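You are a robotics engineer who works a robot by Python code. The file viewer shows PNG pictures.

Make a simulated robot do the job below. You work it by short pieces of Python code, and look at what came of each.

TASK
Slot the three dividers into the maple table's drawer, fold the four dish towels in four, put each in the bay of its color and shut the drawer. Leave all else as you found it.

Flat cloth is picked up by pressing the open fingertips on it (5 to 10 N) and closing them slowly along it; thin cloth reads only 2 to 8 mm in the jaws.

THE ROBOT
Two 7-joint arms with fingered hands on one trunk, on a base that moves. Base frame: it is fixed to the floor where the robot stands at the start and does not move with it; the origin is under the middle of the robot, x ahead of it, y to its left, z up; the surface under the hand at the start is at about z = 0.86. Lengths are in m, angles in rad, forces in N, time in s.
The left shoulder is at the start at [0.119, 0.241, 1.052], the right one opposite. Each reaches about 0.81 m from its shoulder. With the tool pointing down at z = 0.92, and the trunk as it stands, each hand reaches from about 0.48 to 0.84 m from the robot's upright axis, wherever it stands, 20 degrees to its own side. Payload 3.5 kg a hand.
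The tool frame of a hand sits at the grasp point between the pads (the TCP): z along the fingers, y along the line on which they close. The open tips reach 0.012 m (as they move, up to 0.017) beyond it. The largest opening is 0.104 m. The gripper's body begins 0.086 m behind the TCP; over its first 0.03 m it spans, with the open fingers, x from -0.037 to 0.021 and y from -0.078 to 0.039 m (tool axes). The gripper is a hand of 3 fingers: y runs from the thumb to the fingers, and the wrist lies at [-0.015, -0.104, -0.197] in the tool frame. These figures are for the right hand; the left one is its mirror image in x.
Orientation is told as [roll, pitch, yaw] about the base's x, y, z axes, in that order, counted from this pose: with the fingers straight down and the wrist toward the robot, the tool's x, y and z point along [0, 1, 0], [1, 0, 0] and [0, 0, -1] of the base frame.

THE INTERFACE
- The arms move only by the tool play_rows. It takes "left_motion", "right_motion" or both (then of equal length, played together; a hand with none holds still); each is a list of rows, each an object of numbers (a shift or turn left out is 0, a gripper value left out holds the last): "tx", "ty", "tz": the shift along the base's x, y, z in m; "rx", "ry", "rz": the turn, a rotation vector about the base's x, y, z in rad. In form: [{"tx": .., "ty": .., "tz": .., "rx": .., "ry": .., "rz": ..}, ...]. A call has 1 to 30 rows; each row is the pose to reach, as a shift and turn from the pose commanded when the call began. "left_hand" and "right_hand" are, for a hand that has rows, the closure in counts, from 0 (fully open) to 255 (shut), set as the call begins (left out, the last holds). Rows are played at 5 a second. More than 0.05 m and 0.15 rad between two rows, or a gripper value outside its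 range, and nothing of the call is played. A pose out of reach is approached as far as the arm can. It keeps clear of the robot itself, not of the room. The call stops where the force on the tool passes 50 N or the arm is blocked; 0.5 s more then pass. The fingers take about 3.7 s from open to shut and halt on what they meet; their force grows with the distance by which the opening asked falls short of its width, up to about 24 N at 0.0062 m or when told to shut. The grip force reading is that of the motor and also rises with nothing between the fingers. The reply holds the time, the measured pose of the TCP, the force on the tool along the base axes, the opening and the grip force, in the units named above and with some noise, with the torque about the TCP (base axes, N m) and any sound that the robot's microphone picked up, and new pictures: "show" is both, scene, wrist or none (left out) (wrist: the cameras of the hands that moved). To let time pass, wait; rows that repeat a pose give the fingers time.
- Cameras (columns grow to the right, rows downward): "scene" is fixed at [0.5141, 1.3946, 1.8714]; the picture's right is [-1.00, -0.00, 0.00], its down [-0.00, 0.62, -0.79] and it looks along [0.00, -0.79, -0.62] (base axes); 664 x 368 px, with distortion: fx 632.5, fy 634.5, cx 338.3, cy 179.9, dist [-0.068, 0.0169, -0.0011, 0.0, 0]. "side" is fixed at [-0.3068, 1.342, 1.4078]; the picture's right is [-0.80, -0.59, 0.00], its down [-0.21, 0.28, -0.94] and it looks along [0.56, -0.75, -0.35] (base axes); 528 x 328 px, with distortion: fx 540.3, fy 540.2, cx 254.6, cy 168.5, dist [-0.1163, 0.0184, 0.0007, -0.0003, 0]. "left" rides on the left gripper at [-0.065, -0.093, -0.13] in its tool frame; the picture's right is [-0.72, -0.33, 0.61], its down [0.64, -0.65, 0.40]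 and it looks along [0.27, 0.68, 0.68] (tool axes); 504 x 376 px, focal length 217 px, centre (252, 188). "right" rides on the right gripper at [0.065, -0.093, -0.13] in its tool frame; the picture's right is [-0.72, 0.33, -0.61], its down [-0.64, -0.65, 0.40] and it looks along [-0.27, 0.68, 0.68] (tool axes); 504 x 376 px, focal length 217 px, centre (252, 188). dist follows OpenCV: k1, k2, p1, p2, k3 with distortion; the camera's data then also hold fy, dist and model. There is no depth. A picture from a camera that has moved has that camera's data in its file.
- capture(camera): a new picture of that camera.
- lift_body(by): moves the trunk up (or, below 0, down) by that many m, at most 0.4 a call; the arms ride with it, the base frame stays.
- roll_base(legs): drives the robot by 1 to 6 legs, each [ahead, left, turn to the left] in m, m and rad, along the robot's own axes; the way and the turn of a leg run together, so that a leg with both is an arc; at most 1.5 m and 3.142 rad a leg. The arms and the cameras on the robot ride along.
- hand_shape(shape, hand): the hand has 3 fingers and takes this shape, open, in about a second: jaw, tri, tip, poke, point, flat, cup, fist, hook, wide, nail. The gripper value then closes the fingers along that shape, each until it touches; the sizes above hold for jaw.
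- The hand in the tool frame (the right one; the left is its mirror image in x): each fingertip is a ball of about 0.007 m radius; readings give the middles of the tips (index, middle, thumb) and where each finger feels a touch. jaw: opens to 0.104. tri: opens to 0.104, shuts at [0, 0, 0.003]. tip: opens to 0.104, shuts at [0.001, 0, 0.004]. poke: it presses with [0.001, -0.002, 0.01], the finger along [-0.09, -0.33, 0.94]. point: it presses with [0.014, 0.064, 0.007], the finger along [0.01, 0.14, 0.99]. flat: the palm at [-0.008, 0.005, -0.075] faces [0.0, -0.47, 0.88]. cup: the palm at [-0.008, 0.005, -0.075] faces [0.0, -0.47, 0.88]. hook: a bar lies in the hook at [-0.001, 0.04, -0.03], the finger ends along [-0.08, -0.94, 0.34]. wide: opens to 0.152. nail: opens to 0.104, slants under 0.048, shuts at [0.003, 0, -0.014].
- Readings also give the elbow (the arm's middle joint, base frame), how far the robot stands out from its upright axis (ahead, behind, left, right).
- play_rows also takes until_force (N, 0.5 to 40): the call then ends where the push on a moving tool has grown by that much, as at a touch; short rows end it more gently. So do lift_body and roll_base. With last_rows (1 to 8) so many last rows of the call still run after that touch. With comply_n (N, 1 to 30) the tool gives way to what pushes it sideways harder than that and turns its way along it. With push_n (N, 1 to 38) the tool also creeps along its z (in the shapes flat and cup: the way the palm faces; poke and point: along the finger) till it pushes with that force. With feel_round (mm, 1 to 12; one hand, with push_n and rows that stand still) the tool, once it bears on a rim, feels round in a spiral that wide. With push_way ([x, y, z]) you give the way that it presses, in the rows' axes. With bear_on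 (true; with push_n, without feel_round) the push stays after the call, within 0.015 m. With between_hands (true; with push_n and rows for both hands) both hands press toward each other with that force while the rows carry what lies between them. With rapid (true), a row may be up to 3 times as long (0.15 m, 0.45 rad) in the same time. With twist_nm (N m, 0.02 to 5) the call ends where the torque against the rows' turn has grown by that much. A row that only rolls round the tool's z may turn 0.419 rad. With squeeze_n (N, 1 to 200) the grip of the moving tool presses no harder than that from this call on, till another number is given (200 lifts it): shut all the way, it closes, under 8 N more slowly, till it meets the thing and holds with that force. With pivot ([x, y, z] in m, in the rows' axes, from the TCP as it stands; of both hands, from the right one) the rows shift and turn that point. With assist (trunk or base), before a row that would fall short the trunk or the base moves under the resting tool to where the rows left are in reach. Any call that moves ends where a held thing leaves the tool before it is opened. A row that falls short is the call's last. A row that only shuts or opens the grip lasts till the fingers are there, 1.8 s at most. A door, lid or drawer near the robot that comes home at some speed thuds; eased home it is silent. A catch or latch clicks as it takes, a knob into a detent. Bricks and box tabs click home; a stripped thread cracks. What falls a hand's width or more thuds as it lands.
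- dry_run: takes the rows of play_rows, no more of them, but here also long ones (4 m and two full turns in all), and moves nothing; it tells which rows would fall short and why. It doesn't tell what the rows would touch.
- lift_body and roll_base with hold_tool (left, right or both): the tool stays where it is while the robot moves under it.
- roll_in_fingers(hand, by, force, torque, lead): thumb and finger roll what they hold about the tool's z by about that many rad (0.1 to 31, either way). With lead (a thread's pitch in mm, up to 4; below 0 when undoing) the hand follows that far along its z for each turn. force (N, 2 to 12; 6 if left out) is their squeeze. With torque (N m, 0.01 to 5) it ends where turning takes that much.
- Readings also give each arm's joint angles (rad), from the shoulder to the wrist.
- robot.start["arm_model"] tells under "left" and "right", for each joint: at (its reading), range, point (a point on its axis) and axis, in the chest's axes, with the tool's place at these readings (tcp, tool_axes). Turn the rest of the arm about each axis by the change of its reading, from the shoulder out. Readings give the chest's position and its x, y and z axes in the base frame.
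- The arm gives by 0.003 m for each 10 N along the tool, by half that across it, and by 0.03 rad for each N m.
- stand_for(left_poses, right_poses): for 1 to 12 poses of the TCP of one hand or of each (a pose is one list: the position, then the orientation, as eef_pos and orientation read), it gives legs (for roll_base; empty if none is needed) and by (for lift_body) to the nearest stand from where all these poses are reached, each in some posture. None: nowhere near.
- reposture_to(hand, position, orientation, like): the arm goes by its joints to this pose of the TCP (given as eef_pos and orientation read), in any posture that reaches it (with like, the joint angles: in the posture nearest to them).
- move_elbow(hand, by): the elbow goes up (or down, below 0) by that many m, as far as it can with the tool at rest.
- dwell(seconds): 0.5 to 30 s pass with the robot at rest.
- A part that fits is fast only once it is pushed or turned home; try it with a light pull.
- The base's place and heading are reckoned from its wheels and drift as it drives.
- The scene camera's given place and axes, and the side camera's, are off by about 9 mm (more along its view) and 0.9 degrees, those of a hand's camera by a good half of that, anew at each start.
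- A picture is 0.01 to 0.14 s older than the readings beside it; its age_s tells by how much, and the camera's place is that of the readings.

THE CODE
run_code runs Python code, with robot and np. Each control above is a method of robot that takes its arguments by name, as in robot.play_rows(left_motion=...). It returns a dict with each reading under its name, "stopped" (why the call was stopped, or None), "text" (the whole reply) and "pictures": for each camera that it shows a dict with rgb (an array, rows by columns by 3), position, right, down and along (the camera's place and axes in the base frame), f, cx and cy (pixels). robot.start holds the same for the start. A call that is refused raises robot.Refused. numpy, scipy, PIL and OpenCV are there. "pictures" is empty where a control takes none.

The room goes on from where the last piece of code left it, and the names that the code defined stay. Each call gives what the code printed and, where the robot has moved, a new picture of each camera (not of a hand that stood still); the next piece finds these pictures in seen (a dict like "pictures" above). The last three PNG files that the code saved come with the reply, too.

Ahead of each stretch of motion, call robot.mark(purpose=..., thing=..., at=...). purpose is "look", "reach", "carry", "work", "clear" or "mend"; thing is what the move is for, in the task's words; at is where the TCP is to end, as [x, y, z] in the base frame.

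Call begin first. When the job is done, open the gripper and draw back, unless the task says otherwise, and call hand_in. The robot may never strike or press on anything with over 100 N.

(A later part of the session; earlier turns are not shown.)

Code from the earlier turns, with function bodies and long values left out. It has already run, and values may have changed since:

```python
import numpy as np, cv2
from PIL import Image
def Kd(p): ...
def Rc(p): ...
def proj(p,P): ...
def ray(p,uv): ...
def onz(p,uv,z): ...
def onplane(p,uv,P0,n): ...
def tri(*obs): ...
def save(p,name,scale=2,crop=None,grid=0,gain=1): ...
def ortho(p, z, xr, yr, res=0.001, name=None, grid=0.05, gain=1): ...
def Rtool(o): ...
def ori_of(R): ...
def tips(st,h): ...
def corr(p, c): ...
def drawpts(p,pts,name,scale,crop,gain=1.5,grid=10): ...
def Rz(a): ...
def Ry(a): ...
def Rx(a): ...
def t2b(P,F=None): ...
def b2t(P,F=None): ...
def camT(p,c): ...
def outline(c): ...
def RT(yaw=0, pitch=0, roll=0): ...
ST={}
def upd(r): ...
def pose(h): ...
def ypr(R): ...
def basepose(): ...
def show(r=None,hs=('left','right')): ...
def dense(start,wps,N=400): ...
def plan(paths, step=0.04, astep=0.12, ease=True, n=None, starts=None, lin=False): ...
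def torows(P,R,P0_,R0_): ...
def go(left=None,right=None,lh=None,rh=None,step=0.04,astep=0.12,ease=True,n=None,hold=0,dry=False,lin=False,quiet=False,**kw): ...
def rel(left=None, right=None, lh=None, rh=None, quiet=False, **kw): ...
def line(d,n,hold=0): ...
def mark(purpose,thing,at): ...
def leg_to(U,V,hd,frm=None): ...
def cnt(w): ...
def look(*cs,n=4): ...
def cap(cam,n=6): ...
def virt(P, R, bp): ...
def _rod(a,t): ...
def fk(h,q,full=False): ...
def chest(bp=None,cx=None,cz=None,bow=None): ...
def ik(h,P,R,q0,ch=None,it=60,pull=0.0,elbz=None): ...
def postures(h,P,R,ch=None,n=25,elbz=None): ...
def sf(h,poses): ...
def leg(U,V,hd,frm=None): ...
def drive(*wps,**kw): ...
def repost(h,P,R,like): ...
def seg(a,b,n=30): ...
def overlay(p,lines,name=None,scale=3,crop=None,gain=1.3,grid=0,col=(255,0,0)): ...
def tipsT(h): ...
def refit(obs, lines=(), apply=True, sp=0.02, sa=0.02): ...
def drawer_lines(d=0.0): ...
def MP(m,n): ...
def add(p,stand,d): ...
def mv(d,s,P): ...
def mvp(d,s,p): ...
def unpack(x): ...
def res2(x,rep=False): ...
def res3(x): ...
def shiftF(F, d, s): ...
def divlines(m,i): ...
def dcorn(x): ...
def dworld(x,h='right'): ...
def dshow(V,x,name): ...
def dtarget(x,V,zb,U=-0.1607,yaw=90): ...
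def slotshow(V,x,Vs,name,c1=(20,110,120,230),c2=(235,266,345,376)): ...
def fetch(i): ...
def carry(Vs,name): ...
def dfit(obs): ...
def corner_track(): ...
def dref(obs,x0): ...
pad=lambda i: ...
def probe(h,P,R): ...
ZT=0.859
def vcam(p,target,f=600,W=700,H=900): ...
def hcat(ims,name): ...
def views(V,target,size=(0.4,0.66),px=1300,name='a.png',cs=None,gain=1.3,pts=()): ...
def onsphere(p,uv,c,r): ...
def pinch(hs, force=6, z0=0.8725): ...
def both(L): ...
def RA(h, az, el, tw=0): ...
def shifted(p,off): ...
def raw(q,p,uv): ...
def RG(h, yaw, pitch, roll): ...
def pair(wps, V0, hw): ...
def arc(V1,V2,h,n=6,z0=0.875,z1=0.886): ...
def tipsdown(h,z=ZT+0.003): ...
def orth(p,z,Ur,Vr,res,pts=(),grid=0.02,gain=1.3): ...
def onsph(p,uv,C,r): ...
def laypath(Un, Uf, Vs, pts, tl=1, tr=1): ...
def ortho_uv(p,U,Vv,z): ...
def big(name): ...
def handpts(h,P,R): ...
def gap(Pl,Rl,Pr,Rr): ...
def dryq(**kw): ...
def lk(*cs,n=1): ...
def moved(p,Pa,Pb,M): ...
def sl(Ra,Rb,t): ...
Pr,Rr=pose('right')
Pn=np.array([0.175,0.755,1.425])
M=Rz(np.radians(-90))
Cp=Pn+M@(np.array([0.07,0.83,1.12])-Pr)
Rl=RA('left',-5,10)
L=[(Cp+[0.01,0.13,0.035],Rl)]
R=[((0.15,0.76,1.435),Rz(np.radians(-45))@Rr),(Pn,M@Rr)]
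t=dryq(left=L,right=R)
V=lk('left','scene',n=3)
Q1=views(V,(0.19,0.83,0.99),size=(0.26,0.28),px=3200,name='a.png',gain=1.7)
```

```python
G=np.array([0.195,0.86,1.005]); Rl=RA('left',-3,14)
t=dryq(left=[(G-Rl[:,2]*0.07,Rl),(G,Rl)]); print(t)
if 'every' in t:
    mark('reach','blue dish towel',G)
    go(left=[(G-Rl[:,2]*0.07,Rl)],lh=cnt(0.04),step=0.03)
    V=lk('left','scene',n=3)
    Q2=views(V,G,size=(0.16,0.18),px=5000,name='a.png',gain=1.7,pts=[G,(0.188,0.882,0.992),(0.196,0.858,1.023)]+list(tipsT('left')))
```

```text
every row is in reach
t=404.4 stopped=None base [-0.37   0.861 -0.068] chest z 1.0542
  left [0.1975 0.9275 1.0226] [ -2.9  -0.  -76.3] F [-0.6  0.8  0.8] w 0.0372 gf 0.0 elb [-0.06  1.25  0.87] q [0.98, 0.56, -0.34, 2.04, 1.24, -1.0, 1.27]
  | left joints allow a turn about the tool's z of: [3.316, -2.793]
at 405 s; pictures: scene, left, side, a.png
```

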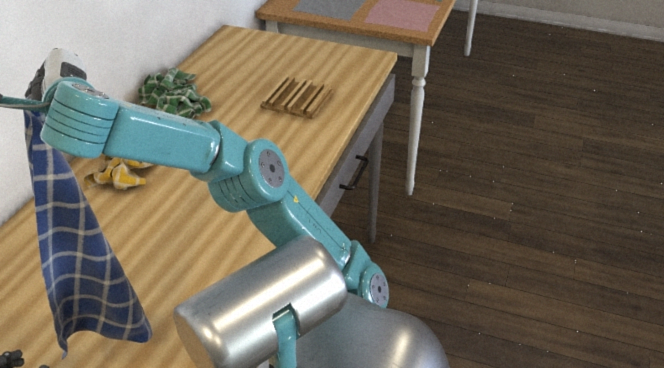

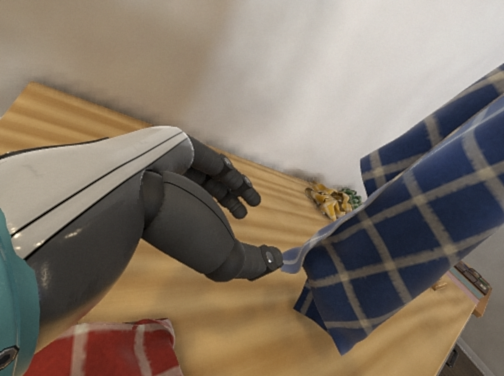

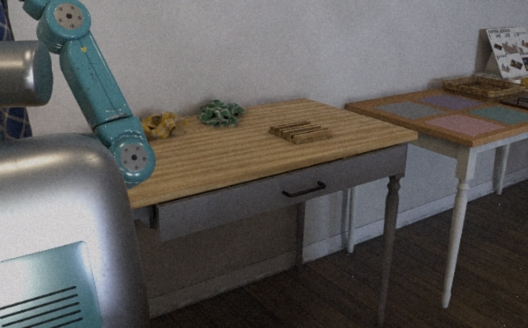

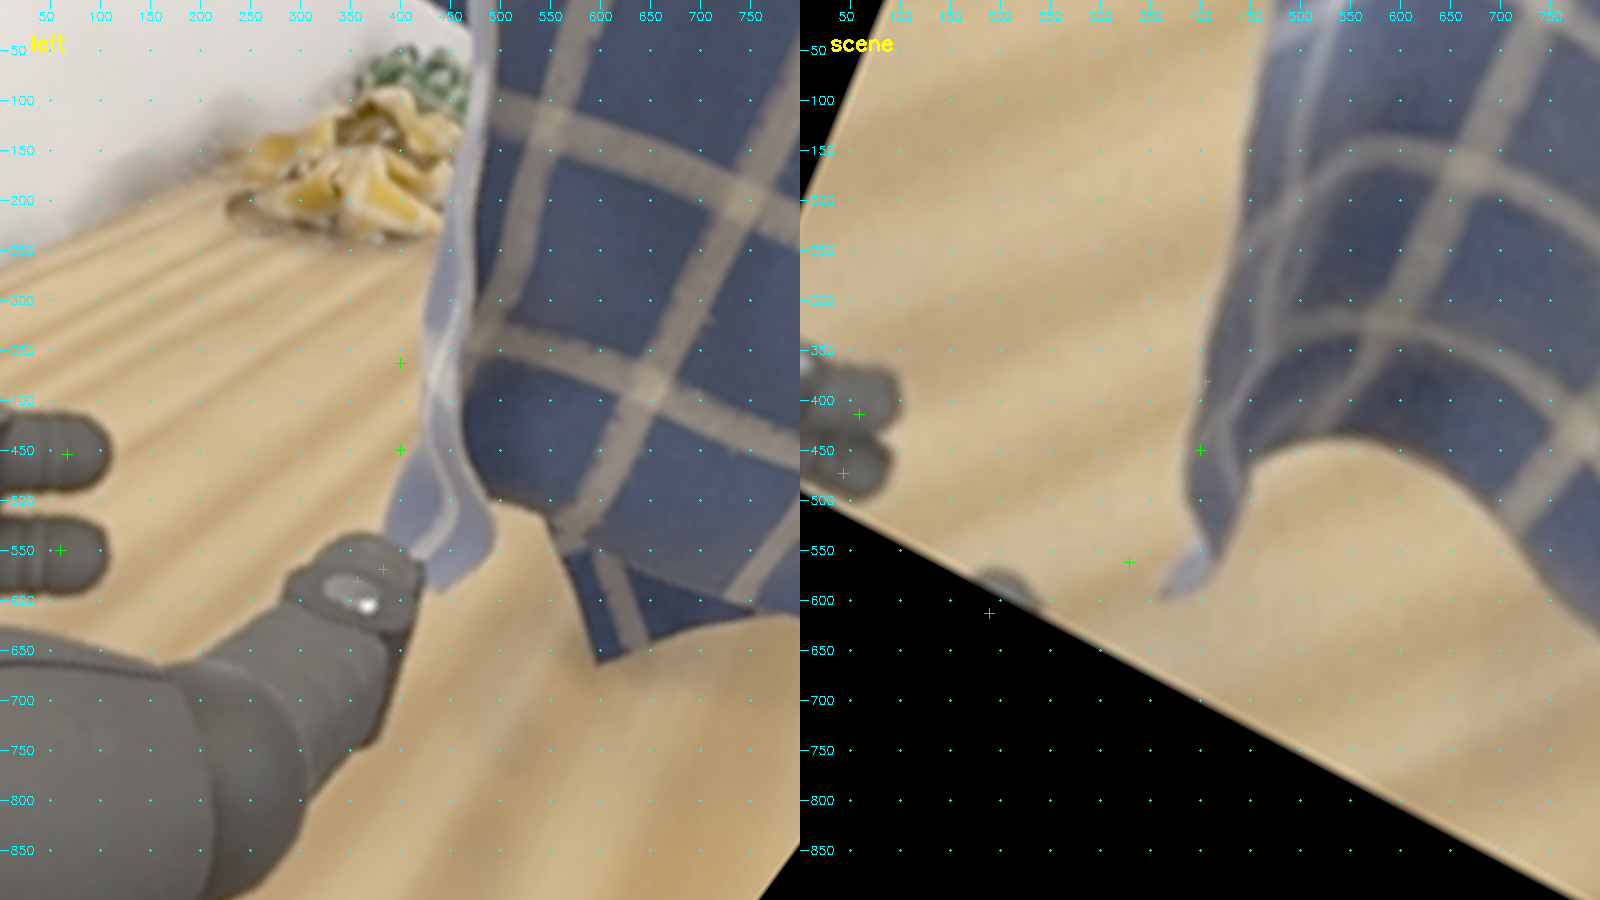

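```python
for n,a,b in[('tip',(435,595),(360,600)),('k1',(495,540),(422,555)),('k2',(385,520),(388,465)),('x',(438,385),(442,400)),('xs',(455,510),(430,490)),('hem',(478,490),(460,462))]:
    X,e=tri((Q2['left'],a),(Q2['scene'],np.array(b)+[0,8])); print(n,X.round(3),e,np.linalg.norm(X-pose('right')[0]).round(3))
for a,b in[((402,578),(435,595)),((382,432),(438,385)),((435,540),(495,540))]: print(tri((Q1['left'],a),(Q2['left'],b)))
```

```text
tip [0.177 0.882 0.989] [2.3, 2.1] 0.455
k1 [0.171 0.871 0.998] [7.8, 7.4] 0.443
k2 [0.202 0.857 0.987] [11.1, 11.6] 0.451
x [0.19  0.853 1.018] [0.5, 0.5] 0.42
xs [0.185 0.858 0.995] [12.6, 12.7] 0.443
hem [0.185 0.851 0.997] [19.9, 20.4] 0.439
(array([0.1873, 0.866 , 0.9739]), [11.0, 15.9])
(array([0.1964, 0.8435, 1.0108]), [8.3, 11.5])
(array([0.1774, 0.8607, 0.9869]), [13.5, 19.7])
at 405 s; pictures: none, as the robot has not moved
```

```python
G=np.array([0.187,0.856,1.002])
go(left=[(G-Rl[:,2]*0.04,Rl),(G,Rl)],lh=cnt(0.046),step=0.02,quiet=True)
V=lk('left','scene',n=1)
Q2=views(V,G,size=(0.14,0.14),px=5000,name='b.png',gain=1.7,pts=list(tipsT('left')))
```

```text
at 406 s; pictures: scene, left, side, b.png
```

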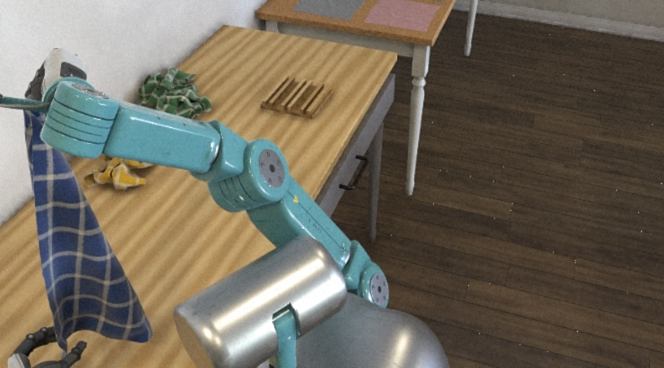

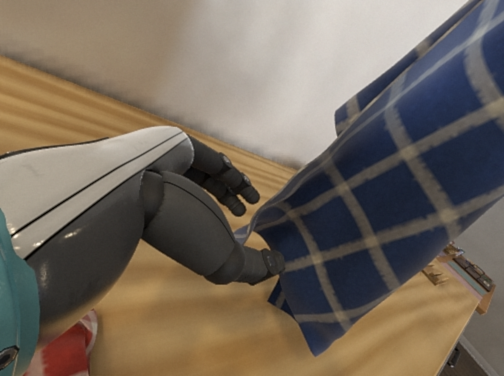

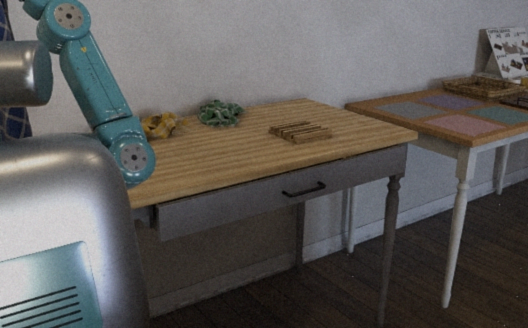

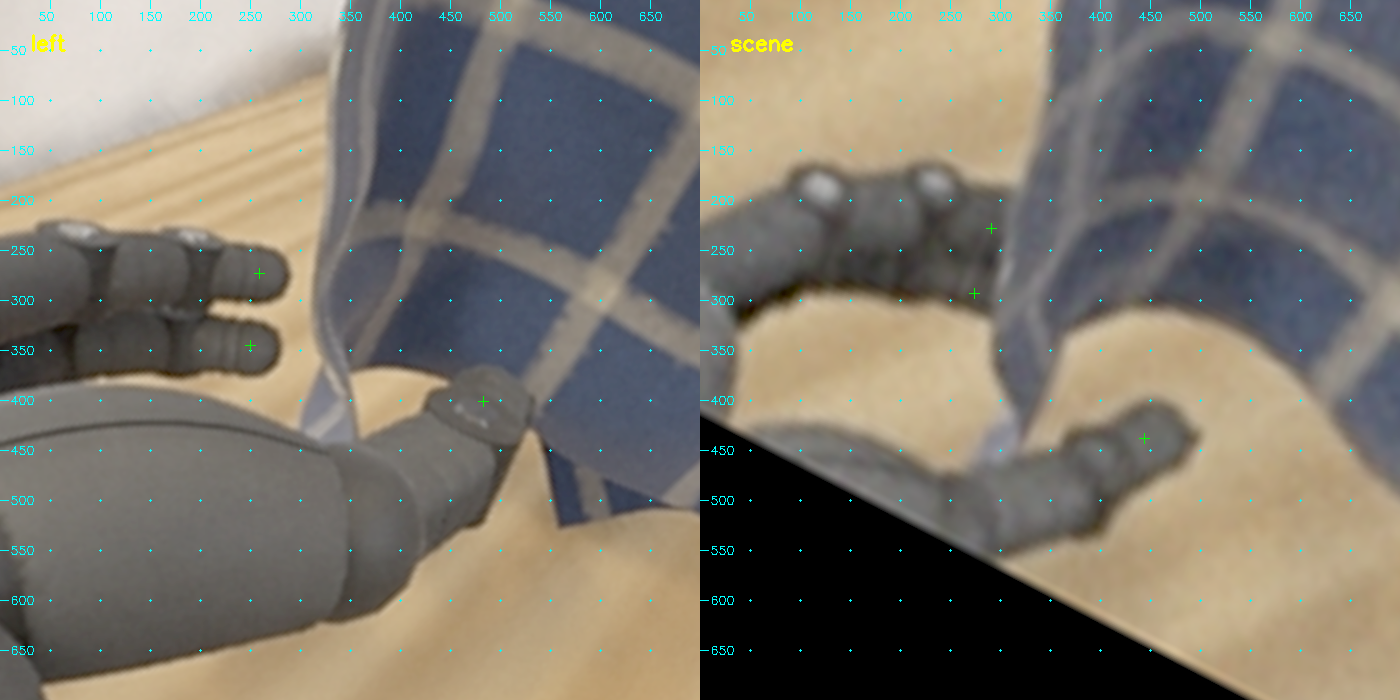

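```python
G=np.array([0.191,0.860,1.006])
go(left=[(G,Rl)],lh=255,hold=2); print(ST['left_fingertips'])
V=lk('left','scene',n=1)
Q2=views(V,G,size=(0.14,0.14),px=5000,name='b.png',gain=1.7,pts=list(tipsT('left')))
print(np.linalg.norm(pose('left')[0]-pose('right')[0]))
```

```text
t=407.2 stopped=None base [-0.37   0.861 -0.068] chest z 1.0541
  left [0.1907 0.8598 1.0065] [ -3.    0.4 -76.1] F [-1.   0.8 -0.3] w 0.013 gf 0.0 elb [-0.05  1.21  0.85] q [0.99, 0.41, -0.48, 2.06, 1.0, -0.98, 1.39]
  | left joints allow a turn about the tool's z of: [0.524, -2.793]
[[-0.0066, 0.0135, 0.0047], [0.0116, 0.0128, 0.0046], [0.0003, -0.0176, 0.003]]
0.43242461770810414
at 408 s; pictures: scene, left, side, b.png
```

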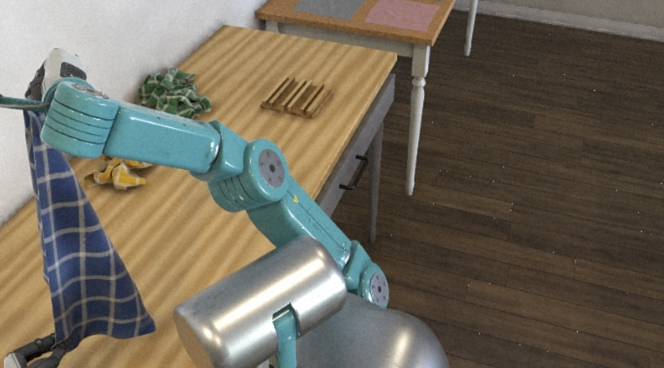

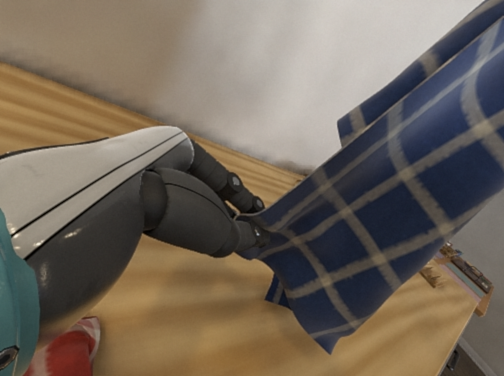

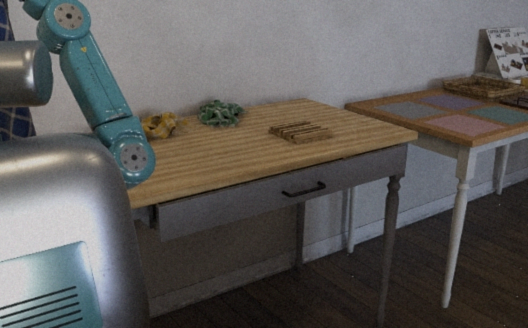

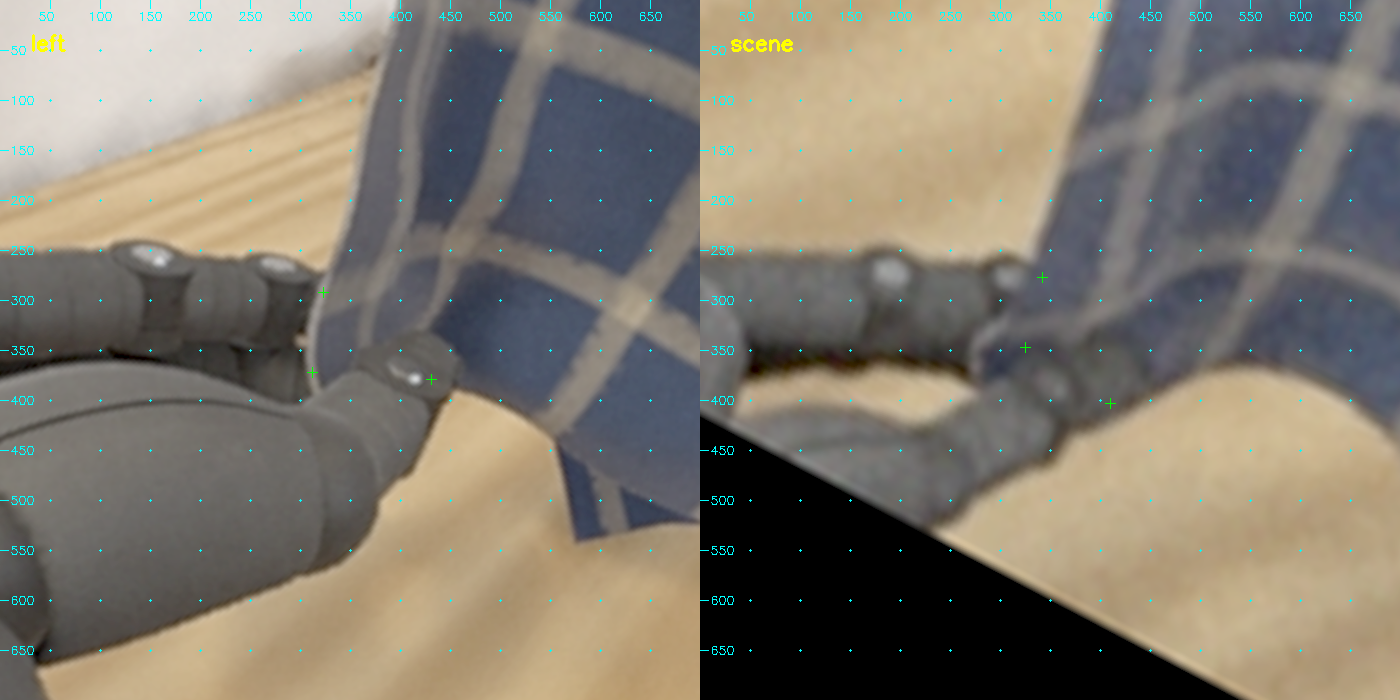

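```python
Pl,Rl=pose('left'); Pr,Rr=pose('right'); RlT=RG('left',22,25,30); RrT=RG('right',22,25,30)
L=[((0.18,0.90,1.04),sl(Rl,RlT,0.1)),((0.15,0.98,1.10),sl(Rl,RlT,0.35)),((0.06,1.06,1.20),sl(Rl,RlT,0.7)),((-0.04,1.075,1.27),RlT)]
R=[((0.165,0.745,1.42),sl(Rr,RrT,0.15)),((0.14,0.715,1.40),sl(Rr,RrT,0.4)),((0.06,0.665,1.33),sl(Rr,RrT,0.75)),((-0.04,0.647,1.27),RrT)]
o=plan({'left':L,'right':R},0.03,0.12); print(np.linalg.norm(o['left'][0]-o['right'][0],axis=1).round(3))
t=dryq(left=L,right=R); print(t)
upd(robot.dwell(seconds=0.5)); print(ST['left_grasp_force'],ST['left_fingertips'])
if 'every' in t and ST['left_grasp_force']>15:
    mark('work','blue dish towel',L[-1][0])
    go(left=L,right=R,step=0.03)
    V=lk('left','right','scene',n=1)
    Q=views(V,(-0.04,0.86,1.15),size=(0.6,0.5),px=1000,name='a.png')
```

```text
[0.426 0.415 0.407 0.402 0.401 0.4   0.4   0.402 0.406 0.411 0.415 0.417
 0.42  0.424 0.427 0.428]
every row is in reach
24.4 [[-0.0068, 0.0008, 0.0032], [0.0104, 0.001, 0.0054], [0.0027, -0.0072, 0.0023]]
t=416.2 stopped=None base [-0.37   0.861 -0.068] chest z 1.0545
  left [-0.0404  1.0752  1.2693] [-21.6  25.1 -29.9] F [-0.7 -1.8 -0.9] w 0.0 gf 23.5 elb [-0.09  1.35  1.12] q [2.13, 0.97, -0.25, 1.99, 1.97, -1.75, 1.06]
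  right [-0.0401  0.6474  1.2701] [21.4 25.3 30.2] F [ 0.4  2.7 -1.4] w 0.0 gf 24.1 elb [-0.16  0.34  1.13] q [2.44, 1.24, -0.74, 1.99, 2.14, -1.47, 0.92]
  | left joints allow a turn about the tool's z of: [2.269, -1.047]
  | right joints allow a turn about the tool's z of: [1.047, -2.269]
at 418 s; pictures: scene, right, left, side, a.png
```

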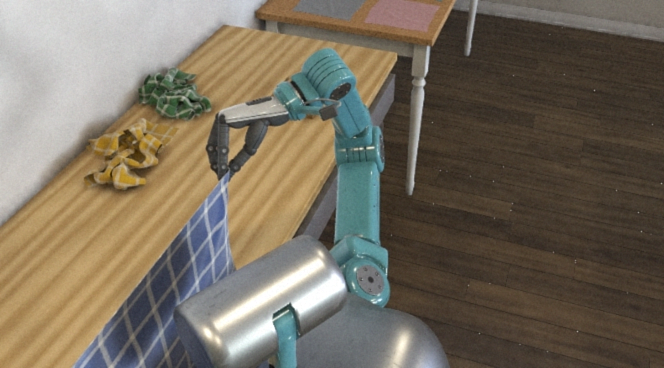

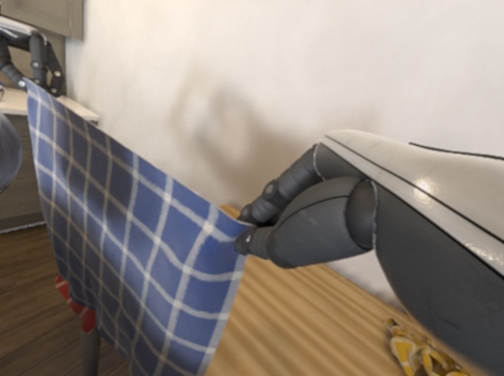

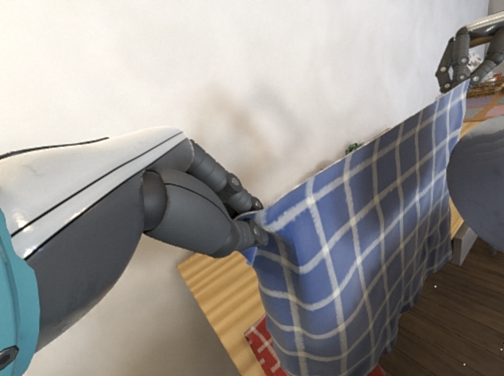

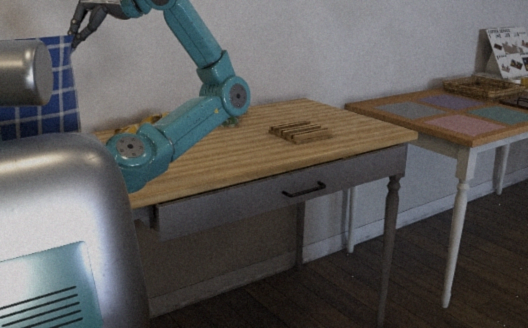

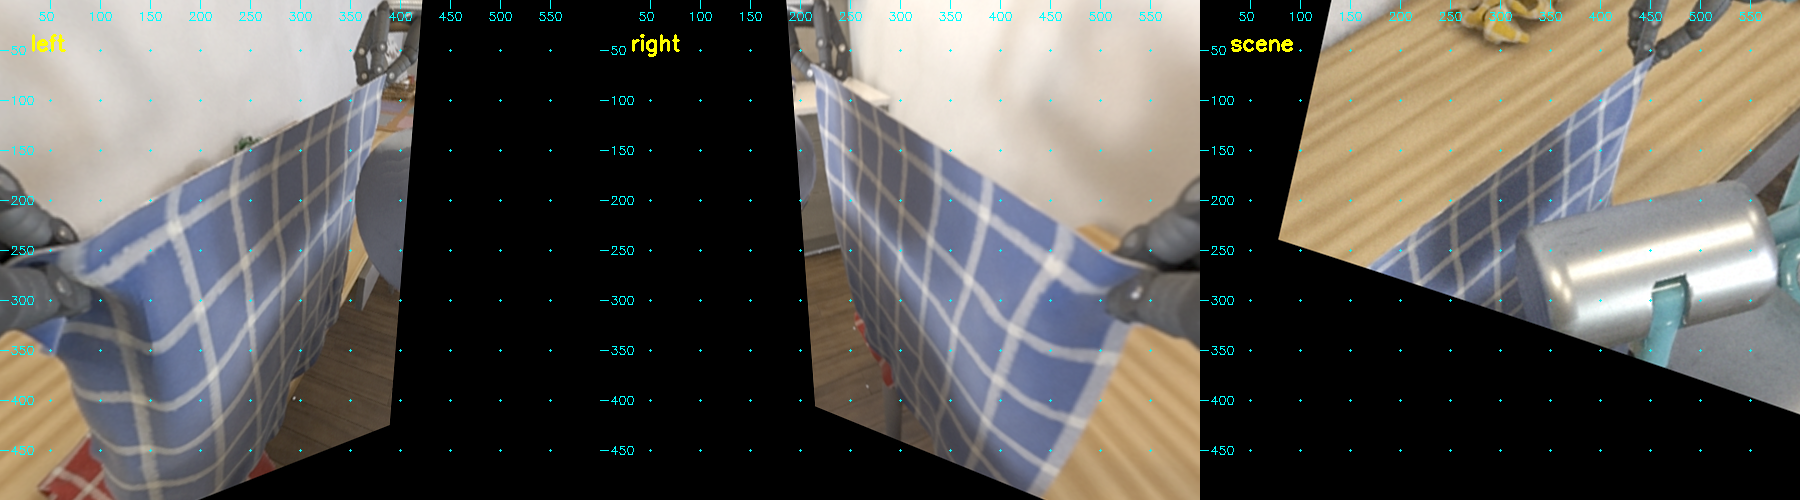

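```python
mark('carry','blue dish towel',(-0.04,0.83,1.27))
drive((-0.37,0.615,0))
V0=(pose('left')[0][1]+pose('right')[0][1])/2; hw=0.2135; print(V0)
def sym(wps,V0,hw): return pair([(w[0],w[1],w[2],w[2]) for w in wps],V0,hw)
W=[(-0.048,1.20,(22,24,29)),(-0.04,1.13,(23,20,27)),(0.02,1.07,(23,16,24)),(0.12,1.025,(20,14,18)),(0.24,0.995,(14,14,14)),(0.335,0.985,(10,15,12))]
W2=[(0.275,1.005,(14,11,12)),(0.20,0.99,(18,6,12)),(0.145,0.945,(22,2,12))]
t=dryq(**sym(W+W2,V0,hw)); print(t)
if 'every' in t:
    mark('work','blue dish towel',(0.105,V0+hw,0.882))
    go(**sym(W,V0,hw),step=0.026,quiet=True)
    go(**sym(W2,V0,hw),step=0.024)
    V=lk('left','right','scene',n=2)
    hcat([ortho(V[c],ZT+0.003,(-0.03,0.33),(0.33,0.93),0.0007,None,0.02,1.4) for c in('left','right')],'a.png'); big('a.png')
```

```text
t=420.7 stopped=None base [-0.367  0.617  0.391] chest z 1.0545
  left [-0.0384  0.8355  1.2693] [-21.3  25.1 -29.9] F [-1.  -1.6 -0.2] w 0.0 gf 23.5 elb [-0.09  1.11  1.12] q [2.12, 0.97, -0.25, 1.99, 1.96, -1.74, 1.06]
  right [-0.0366  0.4076  1.2698] [22.  25.2 30.2] F [-0.6  2.4 -2.1] w 0.0 gf 23.8 elb [-0.16  0.1   1.13] q [2.43, 1.24, -0.74, 1.99, 2.15, -1.47, 0.92]
0.6215733214913841
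every row is in reach
t=429.1 stopped=None base [-0.367  0.617  0.391] chest z 1.0547
  left [0.1446 0.8353 0.9454] [-21.6   2.1 -12. ] F [-0.4  0.5  0.1] w 0.0 gf 23.7 elb [-0.07  1.08  0.94] q [1.17, 0.85, -0.36, 2.15, 1.28, -1.66, 0.58]
  right [0.144  0.4076 0.945 ] [22.   1.9 11.9] F [ 1.5 -1.1 -0.5] w 0.0 gf 23.5 elb [-0.11  0.11  1.06] q [1.85, 1.22, -1.26, 2.16, 1.5, -1.16, 0.68]
  | left joints allow a turn about the tool's z of: [3.316, -2.967]
  | right joints allow a turn about the tool's z of: [2.967, -3.316]
at 430 s; pictures: scene, right, left, side, a.png
```

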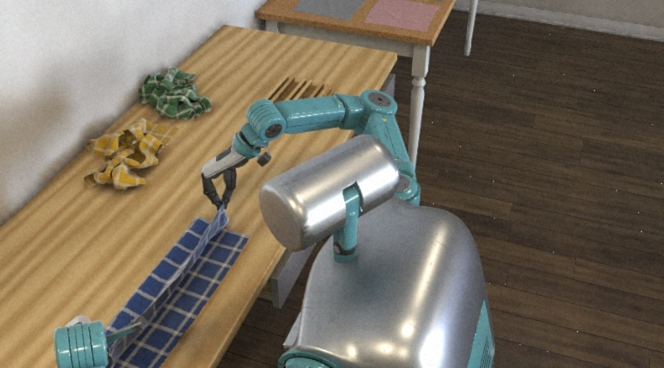

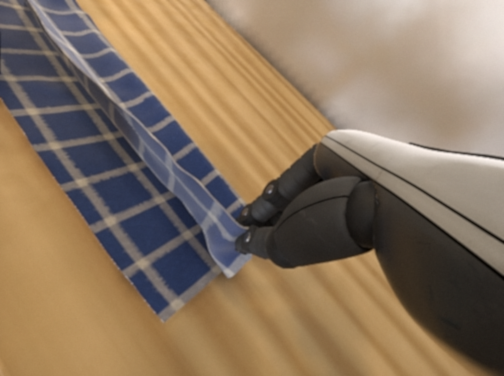

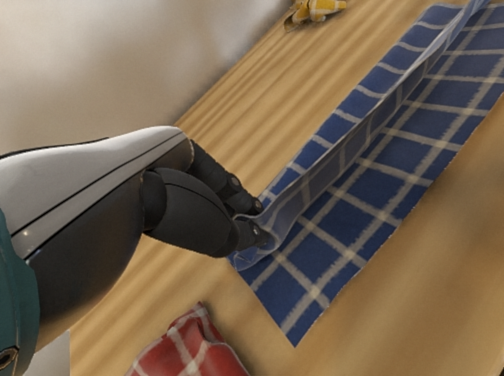

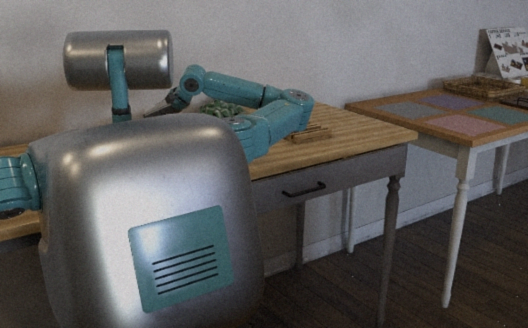

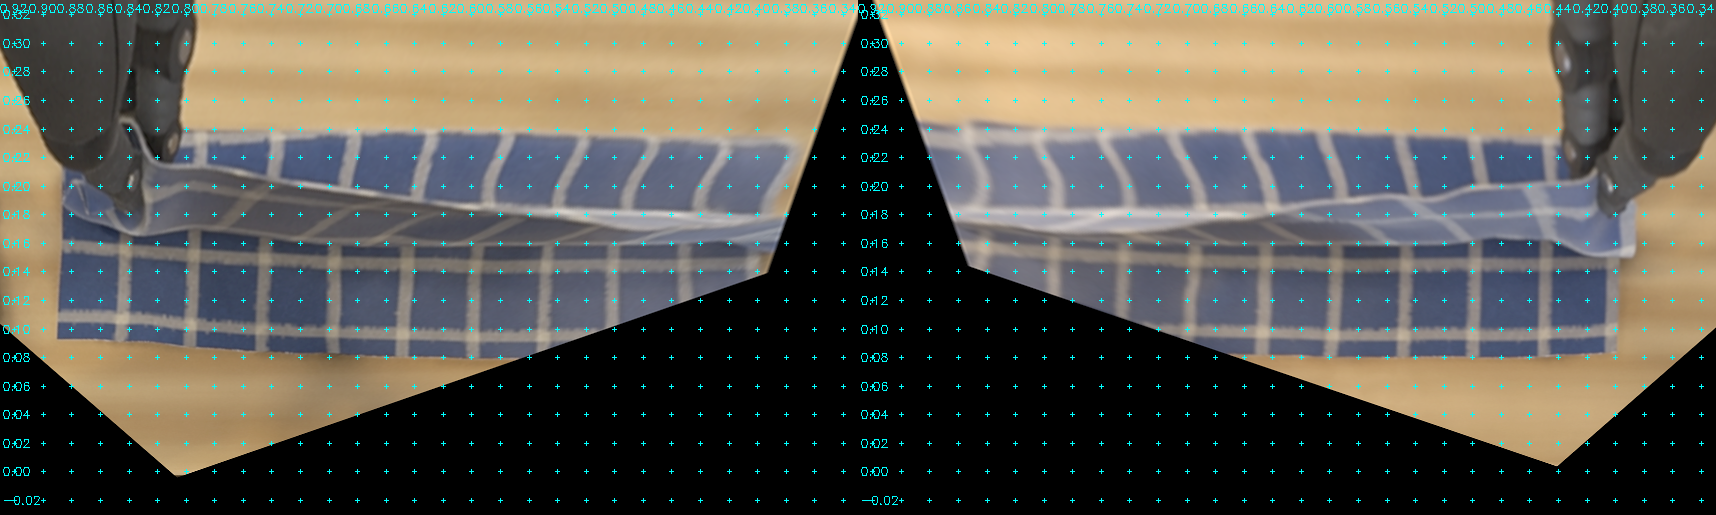

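```python
L=[((0.131,0.838,0.912),RG('left',23,8,13)),((0.120,0.840,0.883),RG('left',24,14,14))]
R=[((0.124,0.410,0.912),RG('right',23,8,13)),((0.109,0.412,0.883),RG('right',24,14,14))]
t=dryq(left=L,right=R); print(t)
if 'every' in t:
    go(left=L,right=R,step=0.02)
    V=lk('left','right','scene',n=2)
    Image.fromarray(np.vstack([ortho(V[c],ZT+0.005,(0.03,0.28),(0.36,0.93),0.0005,None,0.05,1.4) for c in('left','right')])).save('a.png')
```

```text
every row is in reach
t=431.1 stopped=None base [-0.367  0.617  0.391] chest z 1.0548
  left [0.1197 0.8401 0.8839] [-24.1  13.7 -13.9] F [-0.8  0.4  3.7] w 0.0 gf 23.2 elb [-0.17  1.11  0.9 ] q [0.6, 0.98, -0.09, 2.35, 1.19, -1.24, 0.44]
  right [0.109  0.4117 0.8832] [23.9 14.2 14. ] F [ 0.9  0.9 -0.1] w 0.0 gf 23.8 elb [-0.18  0.08  1.04] q [1.59, 1.47, -1.34, 2.42, 1.16, -0.71, 0.77]
  | left joints allow a turn about the tool's z of: [3.665, -2.094]
  | right joints allow a turn about the tool's z of: [0.349, -3.665]
at 431 s; pictures: scene, right, left, side, a.png
```

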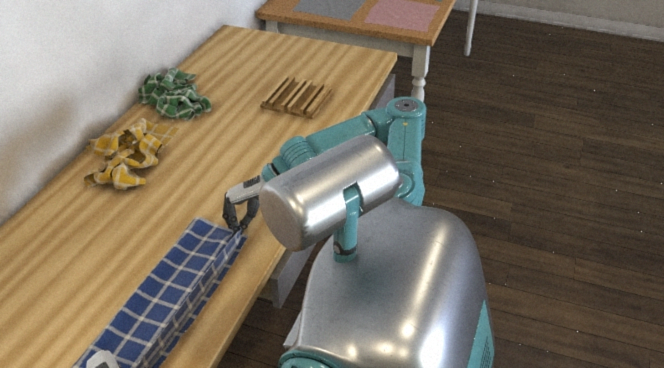

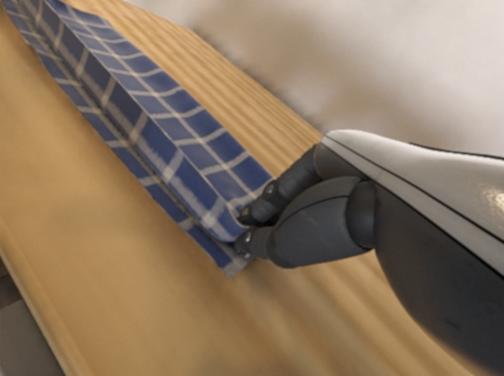

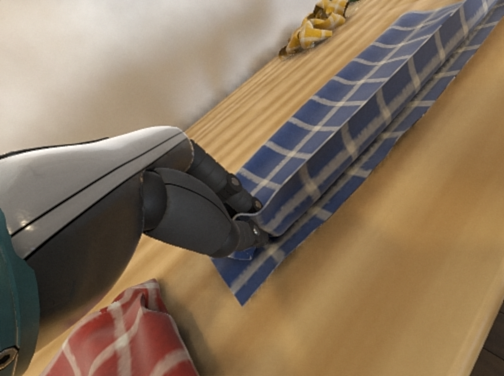

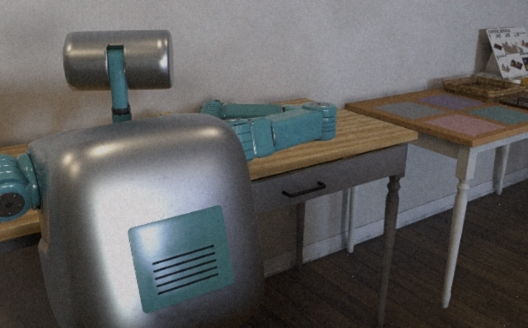

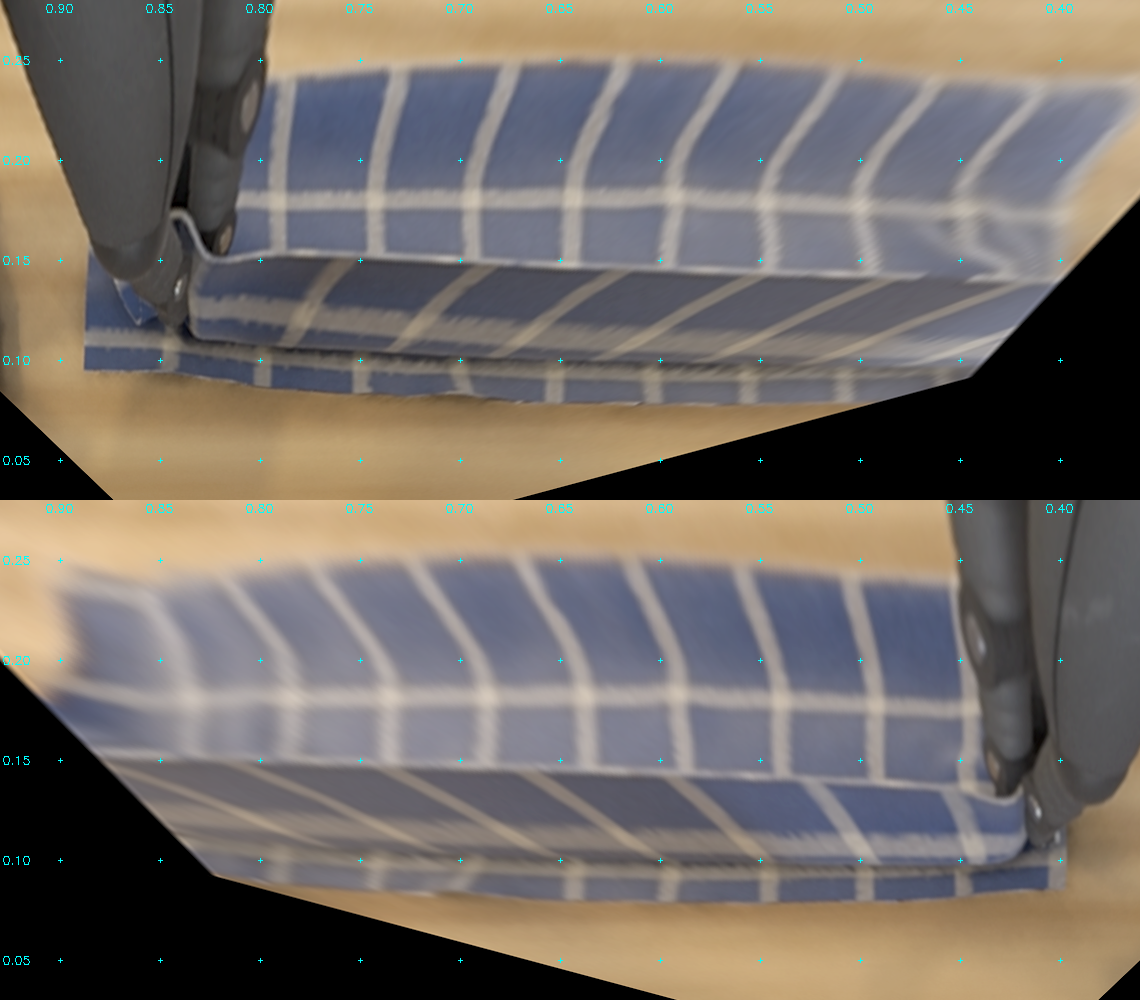

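```python
V0=0.626; hw=0.2145
mark('mend','blue dish towel',(0.2,V0+hw,0.91))
W=[(0.17,0.935,(21,10,12)),(0.27,0.99,(15,13,12)),(0.375,0.985,(8,18,12))]
W2=[(0.31,0.995,(12,14,12)),(0.25,0.962,(17,9,12)),(0.195,0.912,(22,6,12))]
t=dryq(**sym(W+W2,V0,hw)); print(t)
if 'every' in t:
    go(**sym(W,V0,hw),step=0.028,quiet=True)
    go(**sym(W2,V0,hw),step=0.024)
    V=lk('left','right','scene',n=2)
    Image.fromarray(np.vstack([ortho(V[c],ZT+0.004,(0.07,0.32),(0.36,0.93),0.0005,None,0.05,1.4) for c in('left','right')])).save('a.png')
```

```text
every row is in reach
t=436.9 stopped=None base [-0.367  0.617  0.391] chest z 1.0546
  left [0.1943 0.8402 0.912 ] [-21.8   6.  -12.1] F [-0.4  0.1  0.4] w 0.0 gf 24.4 elb [-0.07  1.07  0.92] q [1.09, 0.81, -0.38, 2.01, 1.16, -1.5, 0.42]
  right [0.1942 0.4113 0.9115] [22.2  5.9 11.7] F [ 0.7 -0.2  0. ] w 0.0 gf 24.3 elb [-0.09  0.12  1.04] q [1.75, 1.15, -1.3, 2.04, 1.38, -1.0, 0.62]
  | left joints allow a turn about the tool's z of: [3.142, -2.967]
  | right joints allow a turn about the tool's z of: [2.967, -3.142]
at 437 s; pictures: scene, right, left, side, a.png
```

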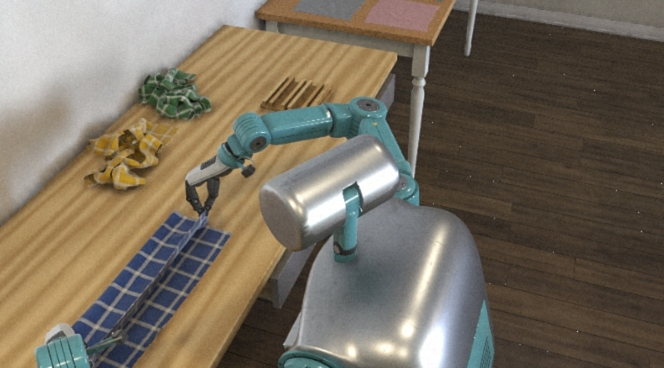

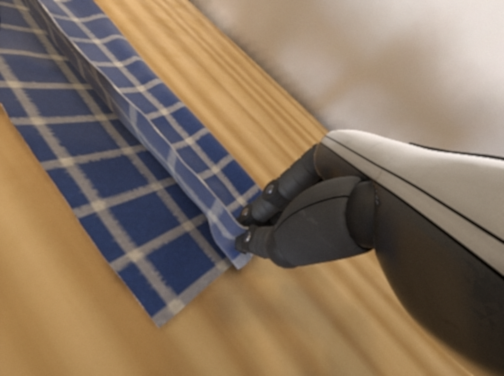

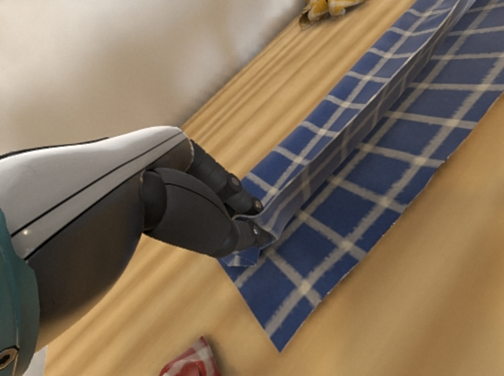

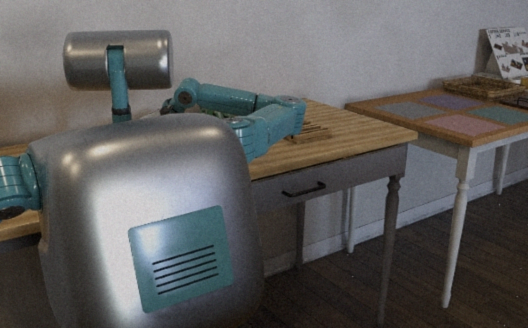

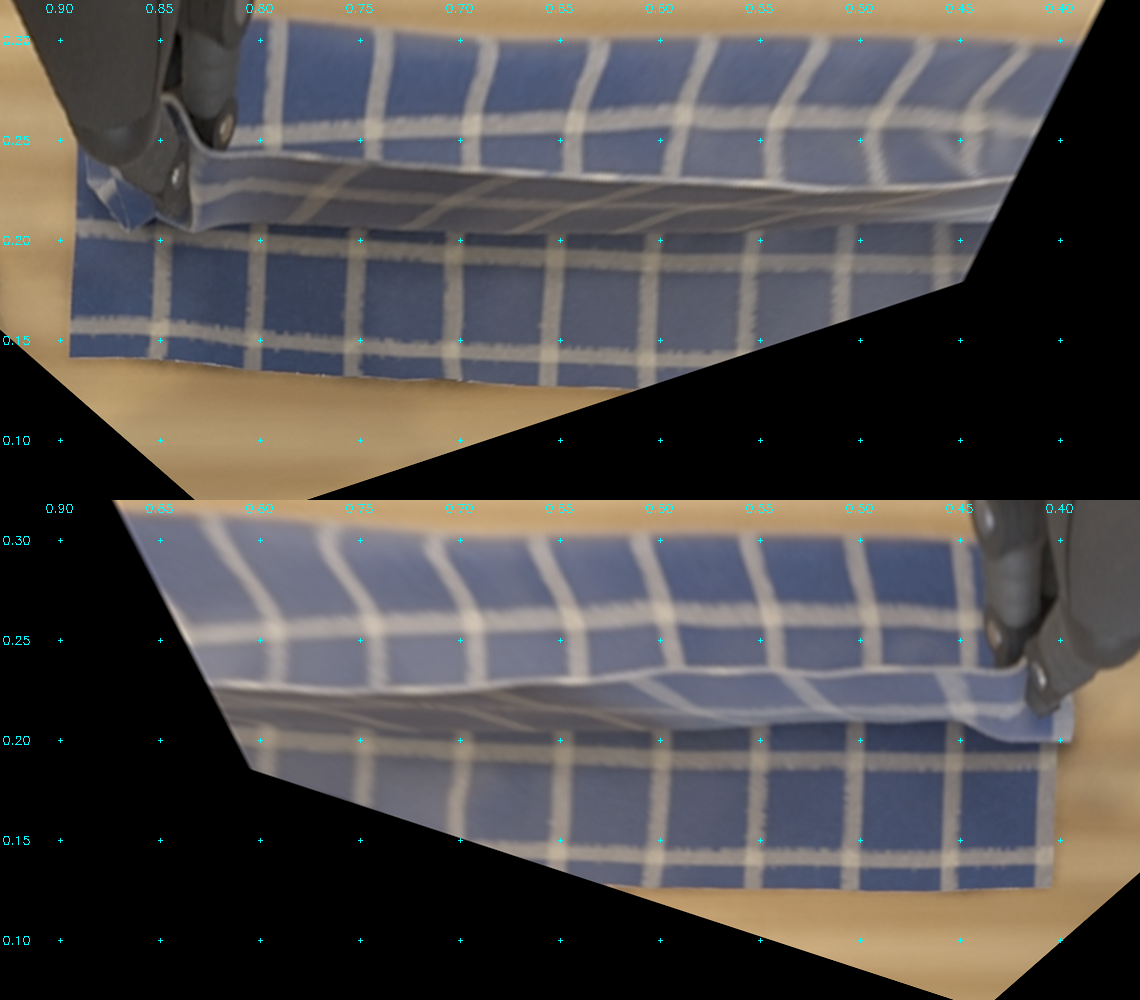

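```python
L=[((0.172,0.842,0.893),RG('left',23,17,12)),((0.154,0.843,0.880),RG('left',24,28,12))]
R=[((0.169,0.413,0.893),RG('right',23,17,12)),((0.147,0.414,0.880),RG('right',24,28,12))]
t=dryq(left=L,right=R); print(t)
if 'every' in t:
    mark('work','blue dish towel',L[-1][0])
    go(left=L,right=R,step=0.02)
    V=lk('left','right','scene',n=1)
    Image.fromarray(np.vstack([ortho(V[c],ZT+0.006,(0.07,0.32),(0.36,0.93),0.0005,None,0.05,1.4) for c in('left','right')])).save('a.png')
```

```text
every row is in reach
t=438.7 stopped=None base [-0.367  0.617  0.391] chest z 1.0546
  left [0.1543 0.843  0.8806] [-24.1  28.3 -11.7] F [-0.4 -0.8  1.8] w 0.0 gf 23.8 elb [-0.2   1.1   0.87] q [0.4, 0.93, -0.01, 2.32, 1.06, -0.92, 0.28]
  right [0.1473 0.4135 0.8806] [23.8 28.  12.3] F [ 0.6  2.3 -1.7] w 0.0 gf 24.1 elb [-0.18  0.08  1.03] q [1.42, 1.46, -1.32, 2.38, 0.66, -0.45, 1.03]
  | left joints allow a turn about the tool's z of: [3.665, -1.222]
  | right joints allow a turn about the tool's z of: [0.524, 0.0]
at 439 s; pictures: scene, right, left, side, a.png
```

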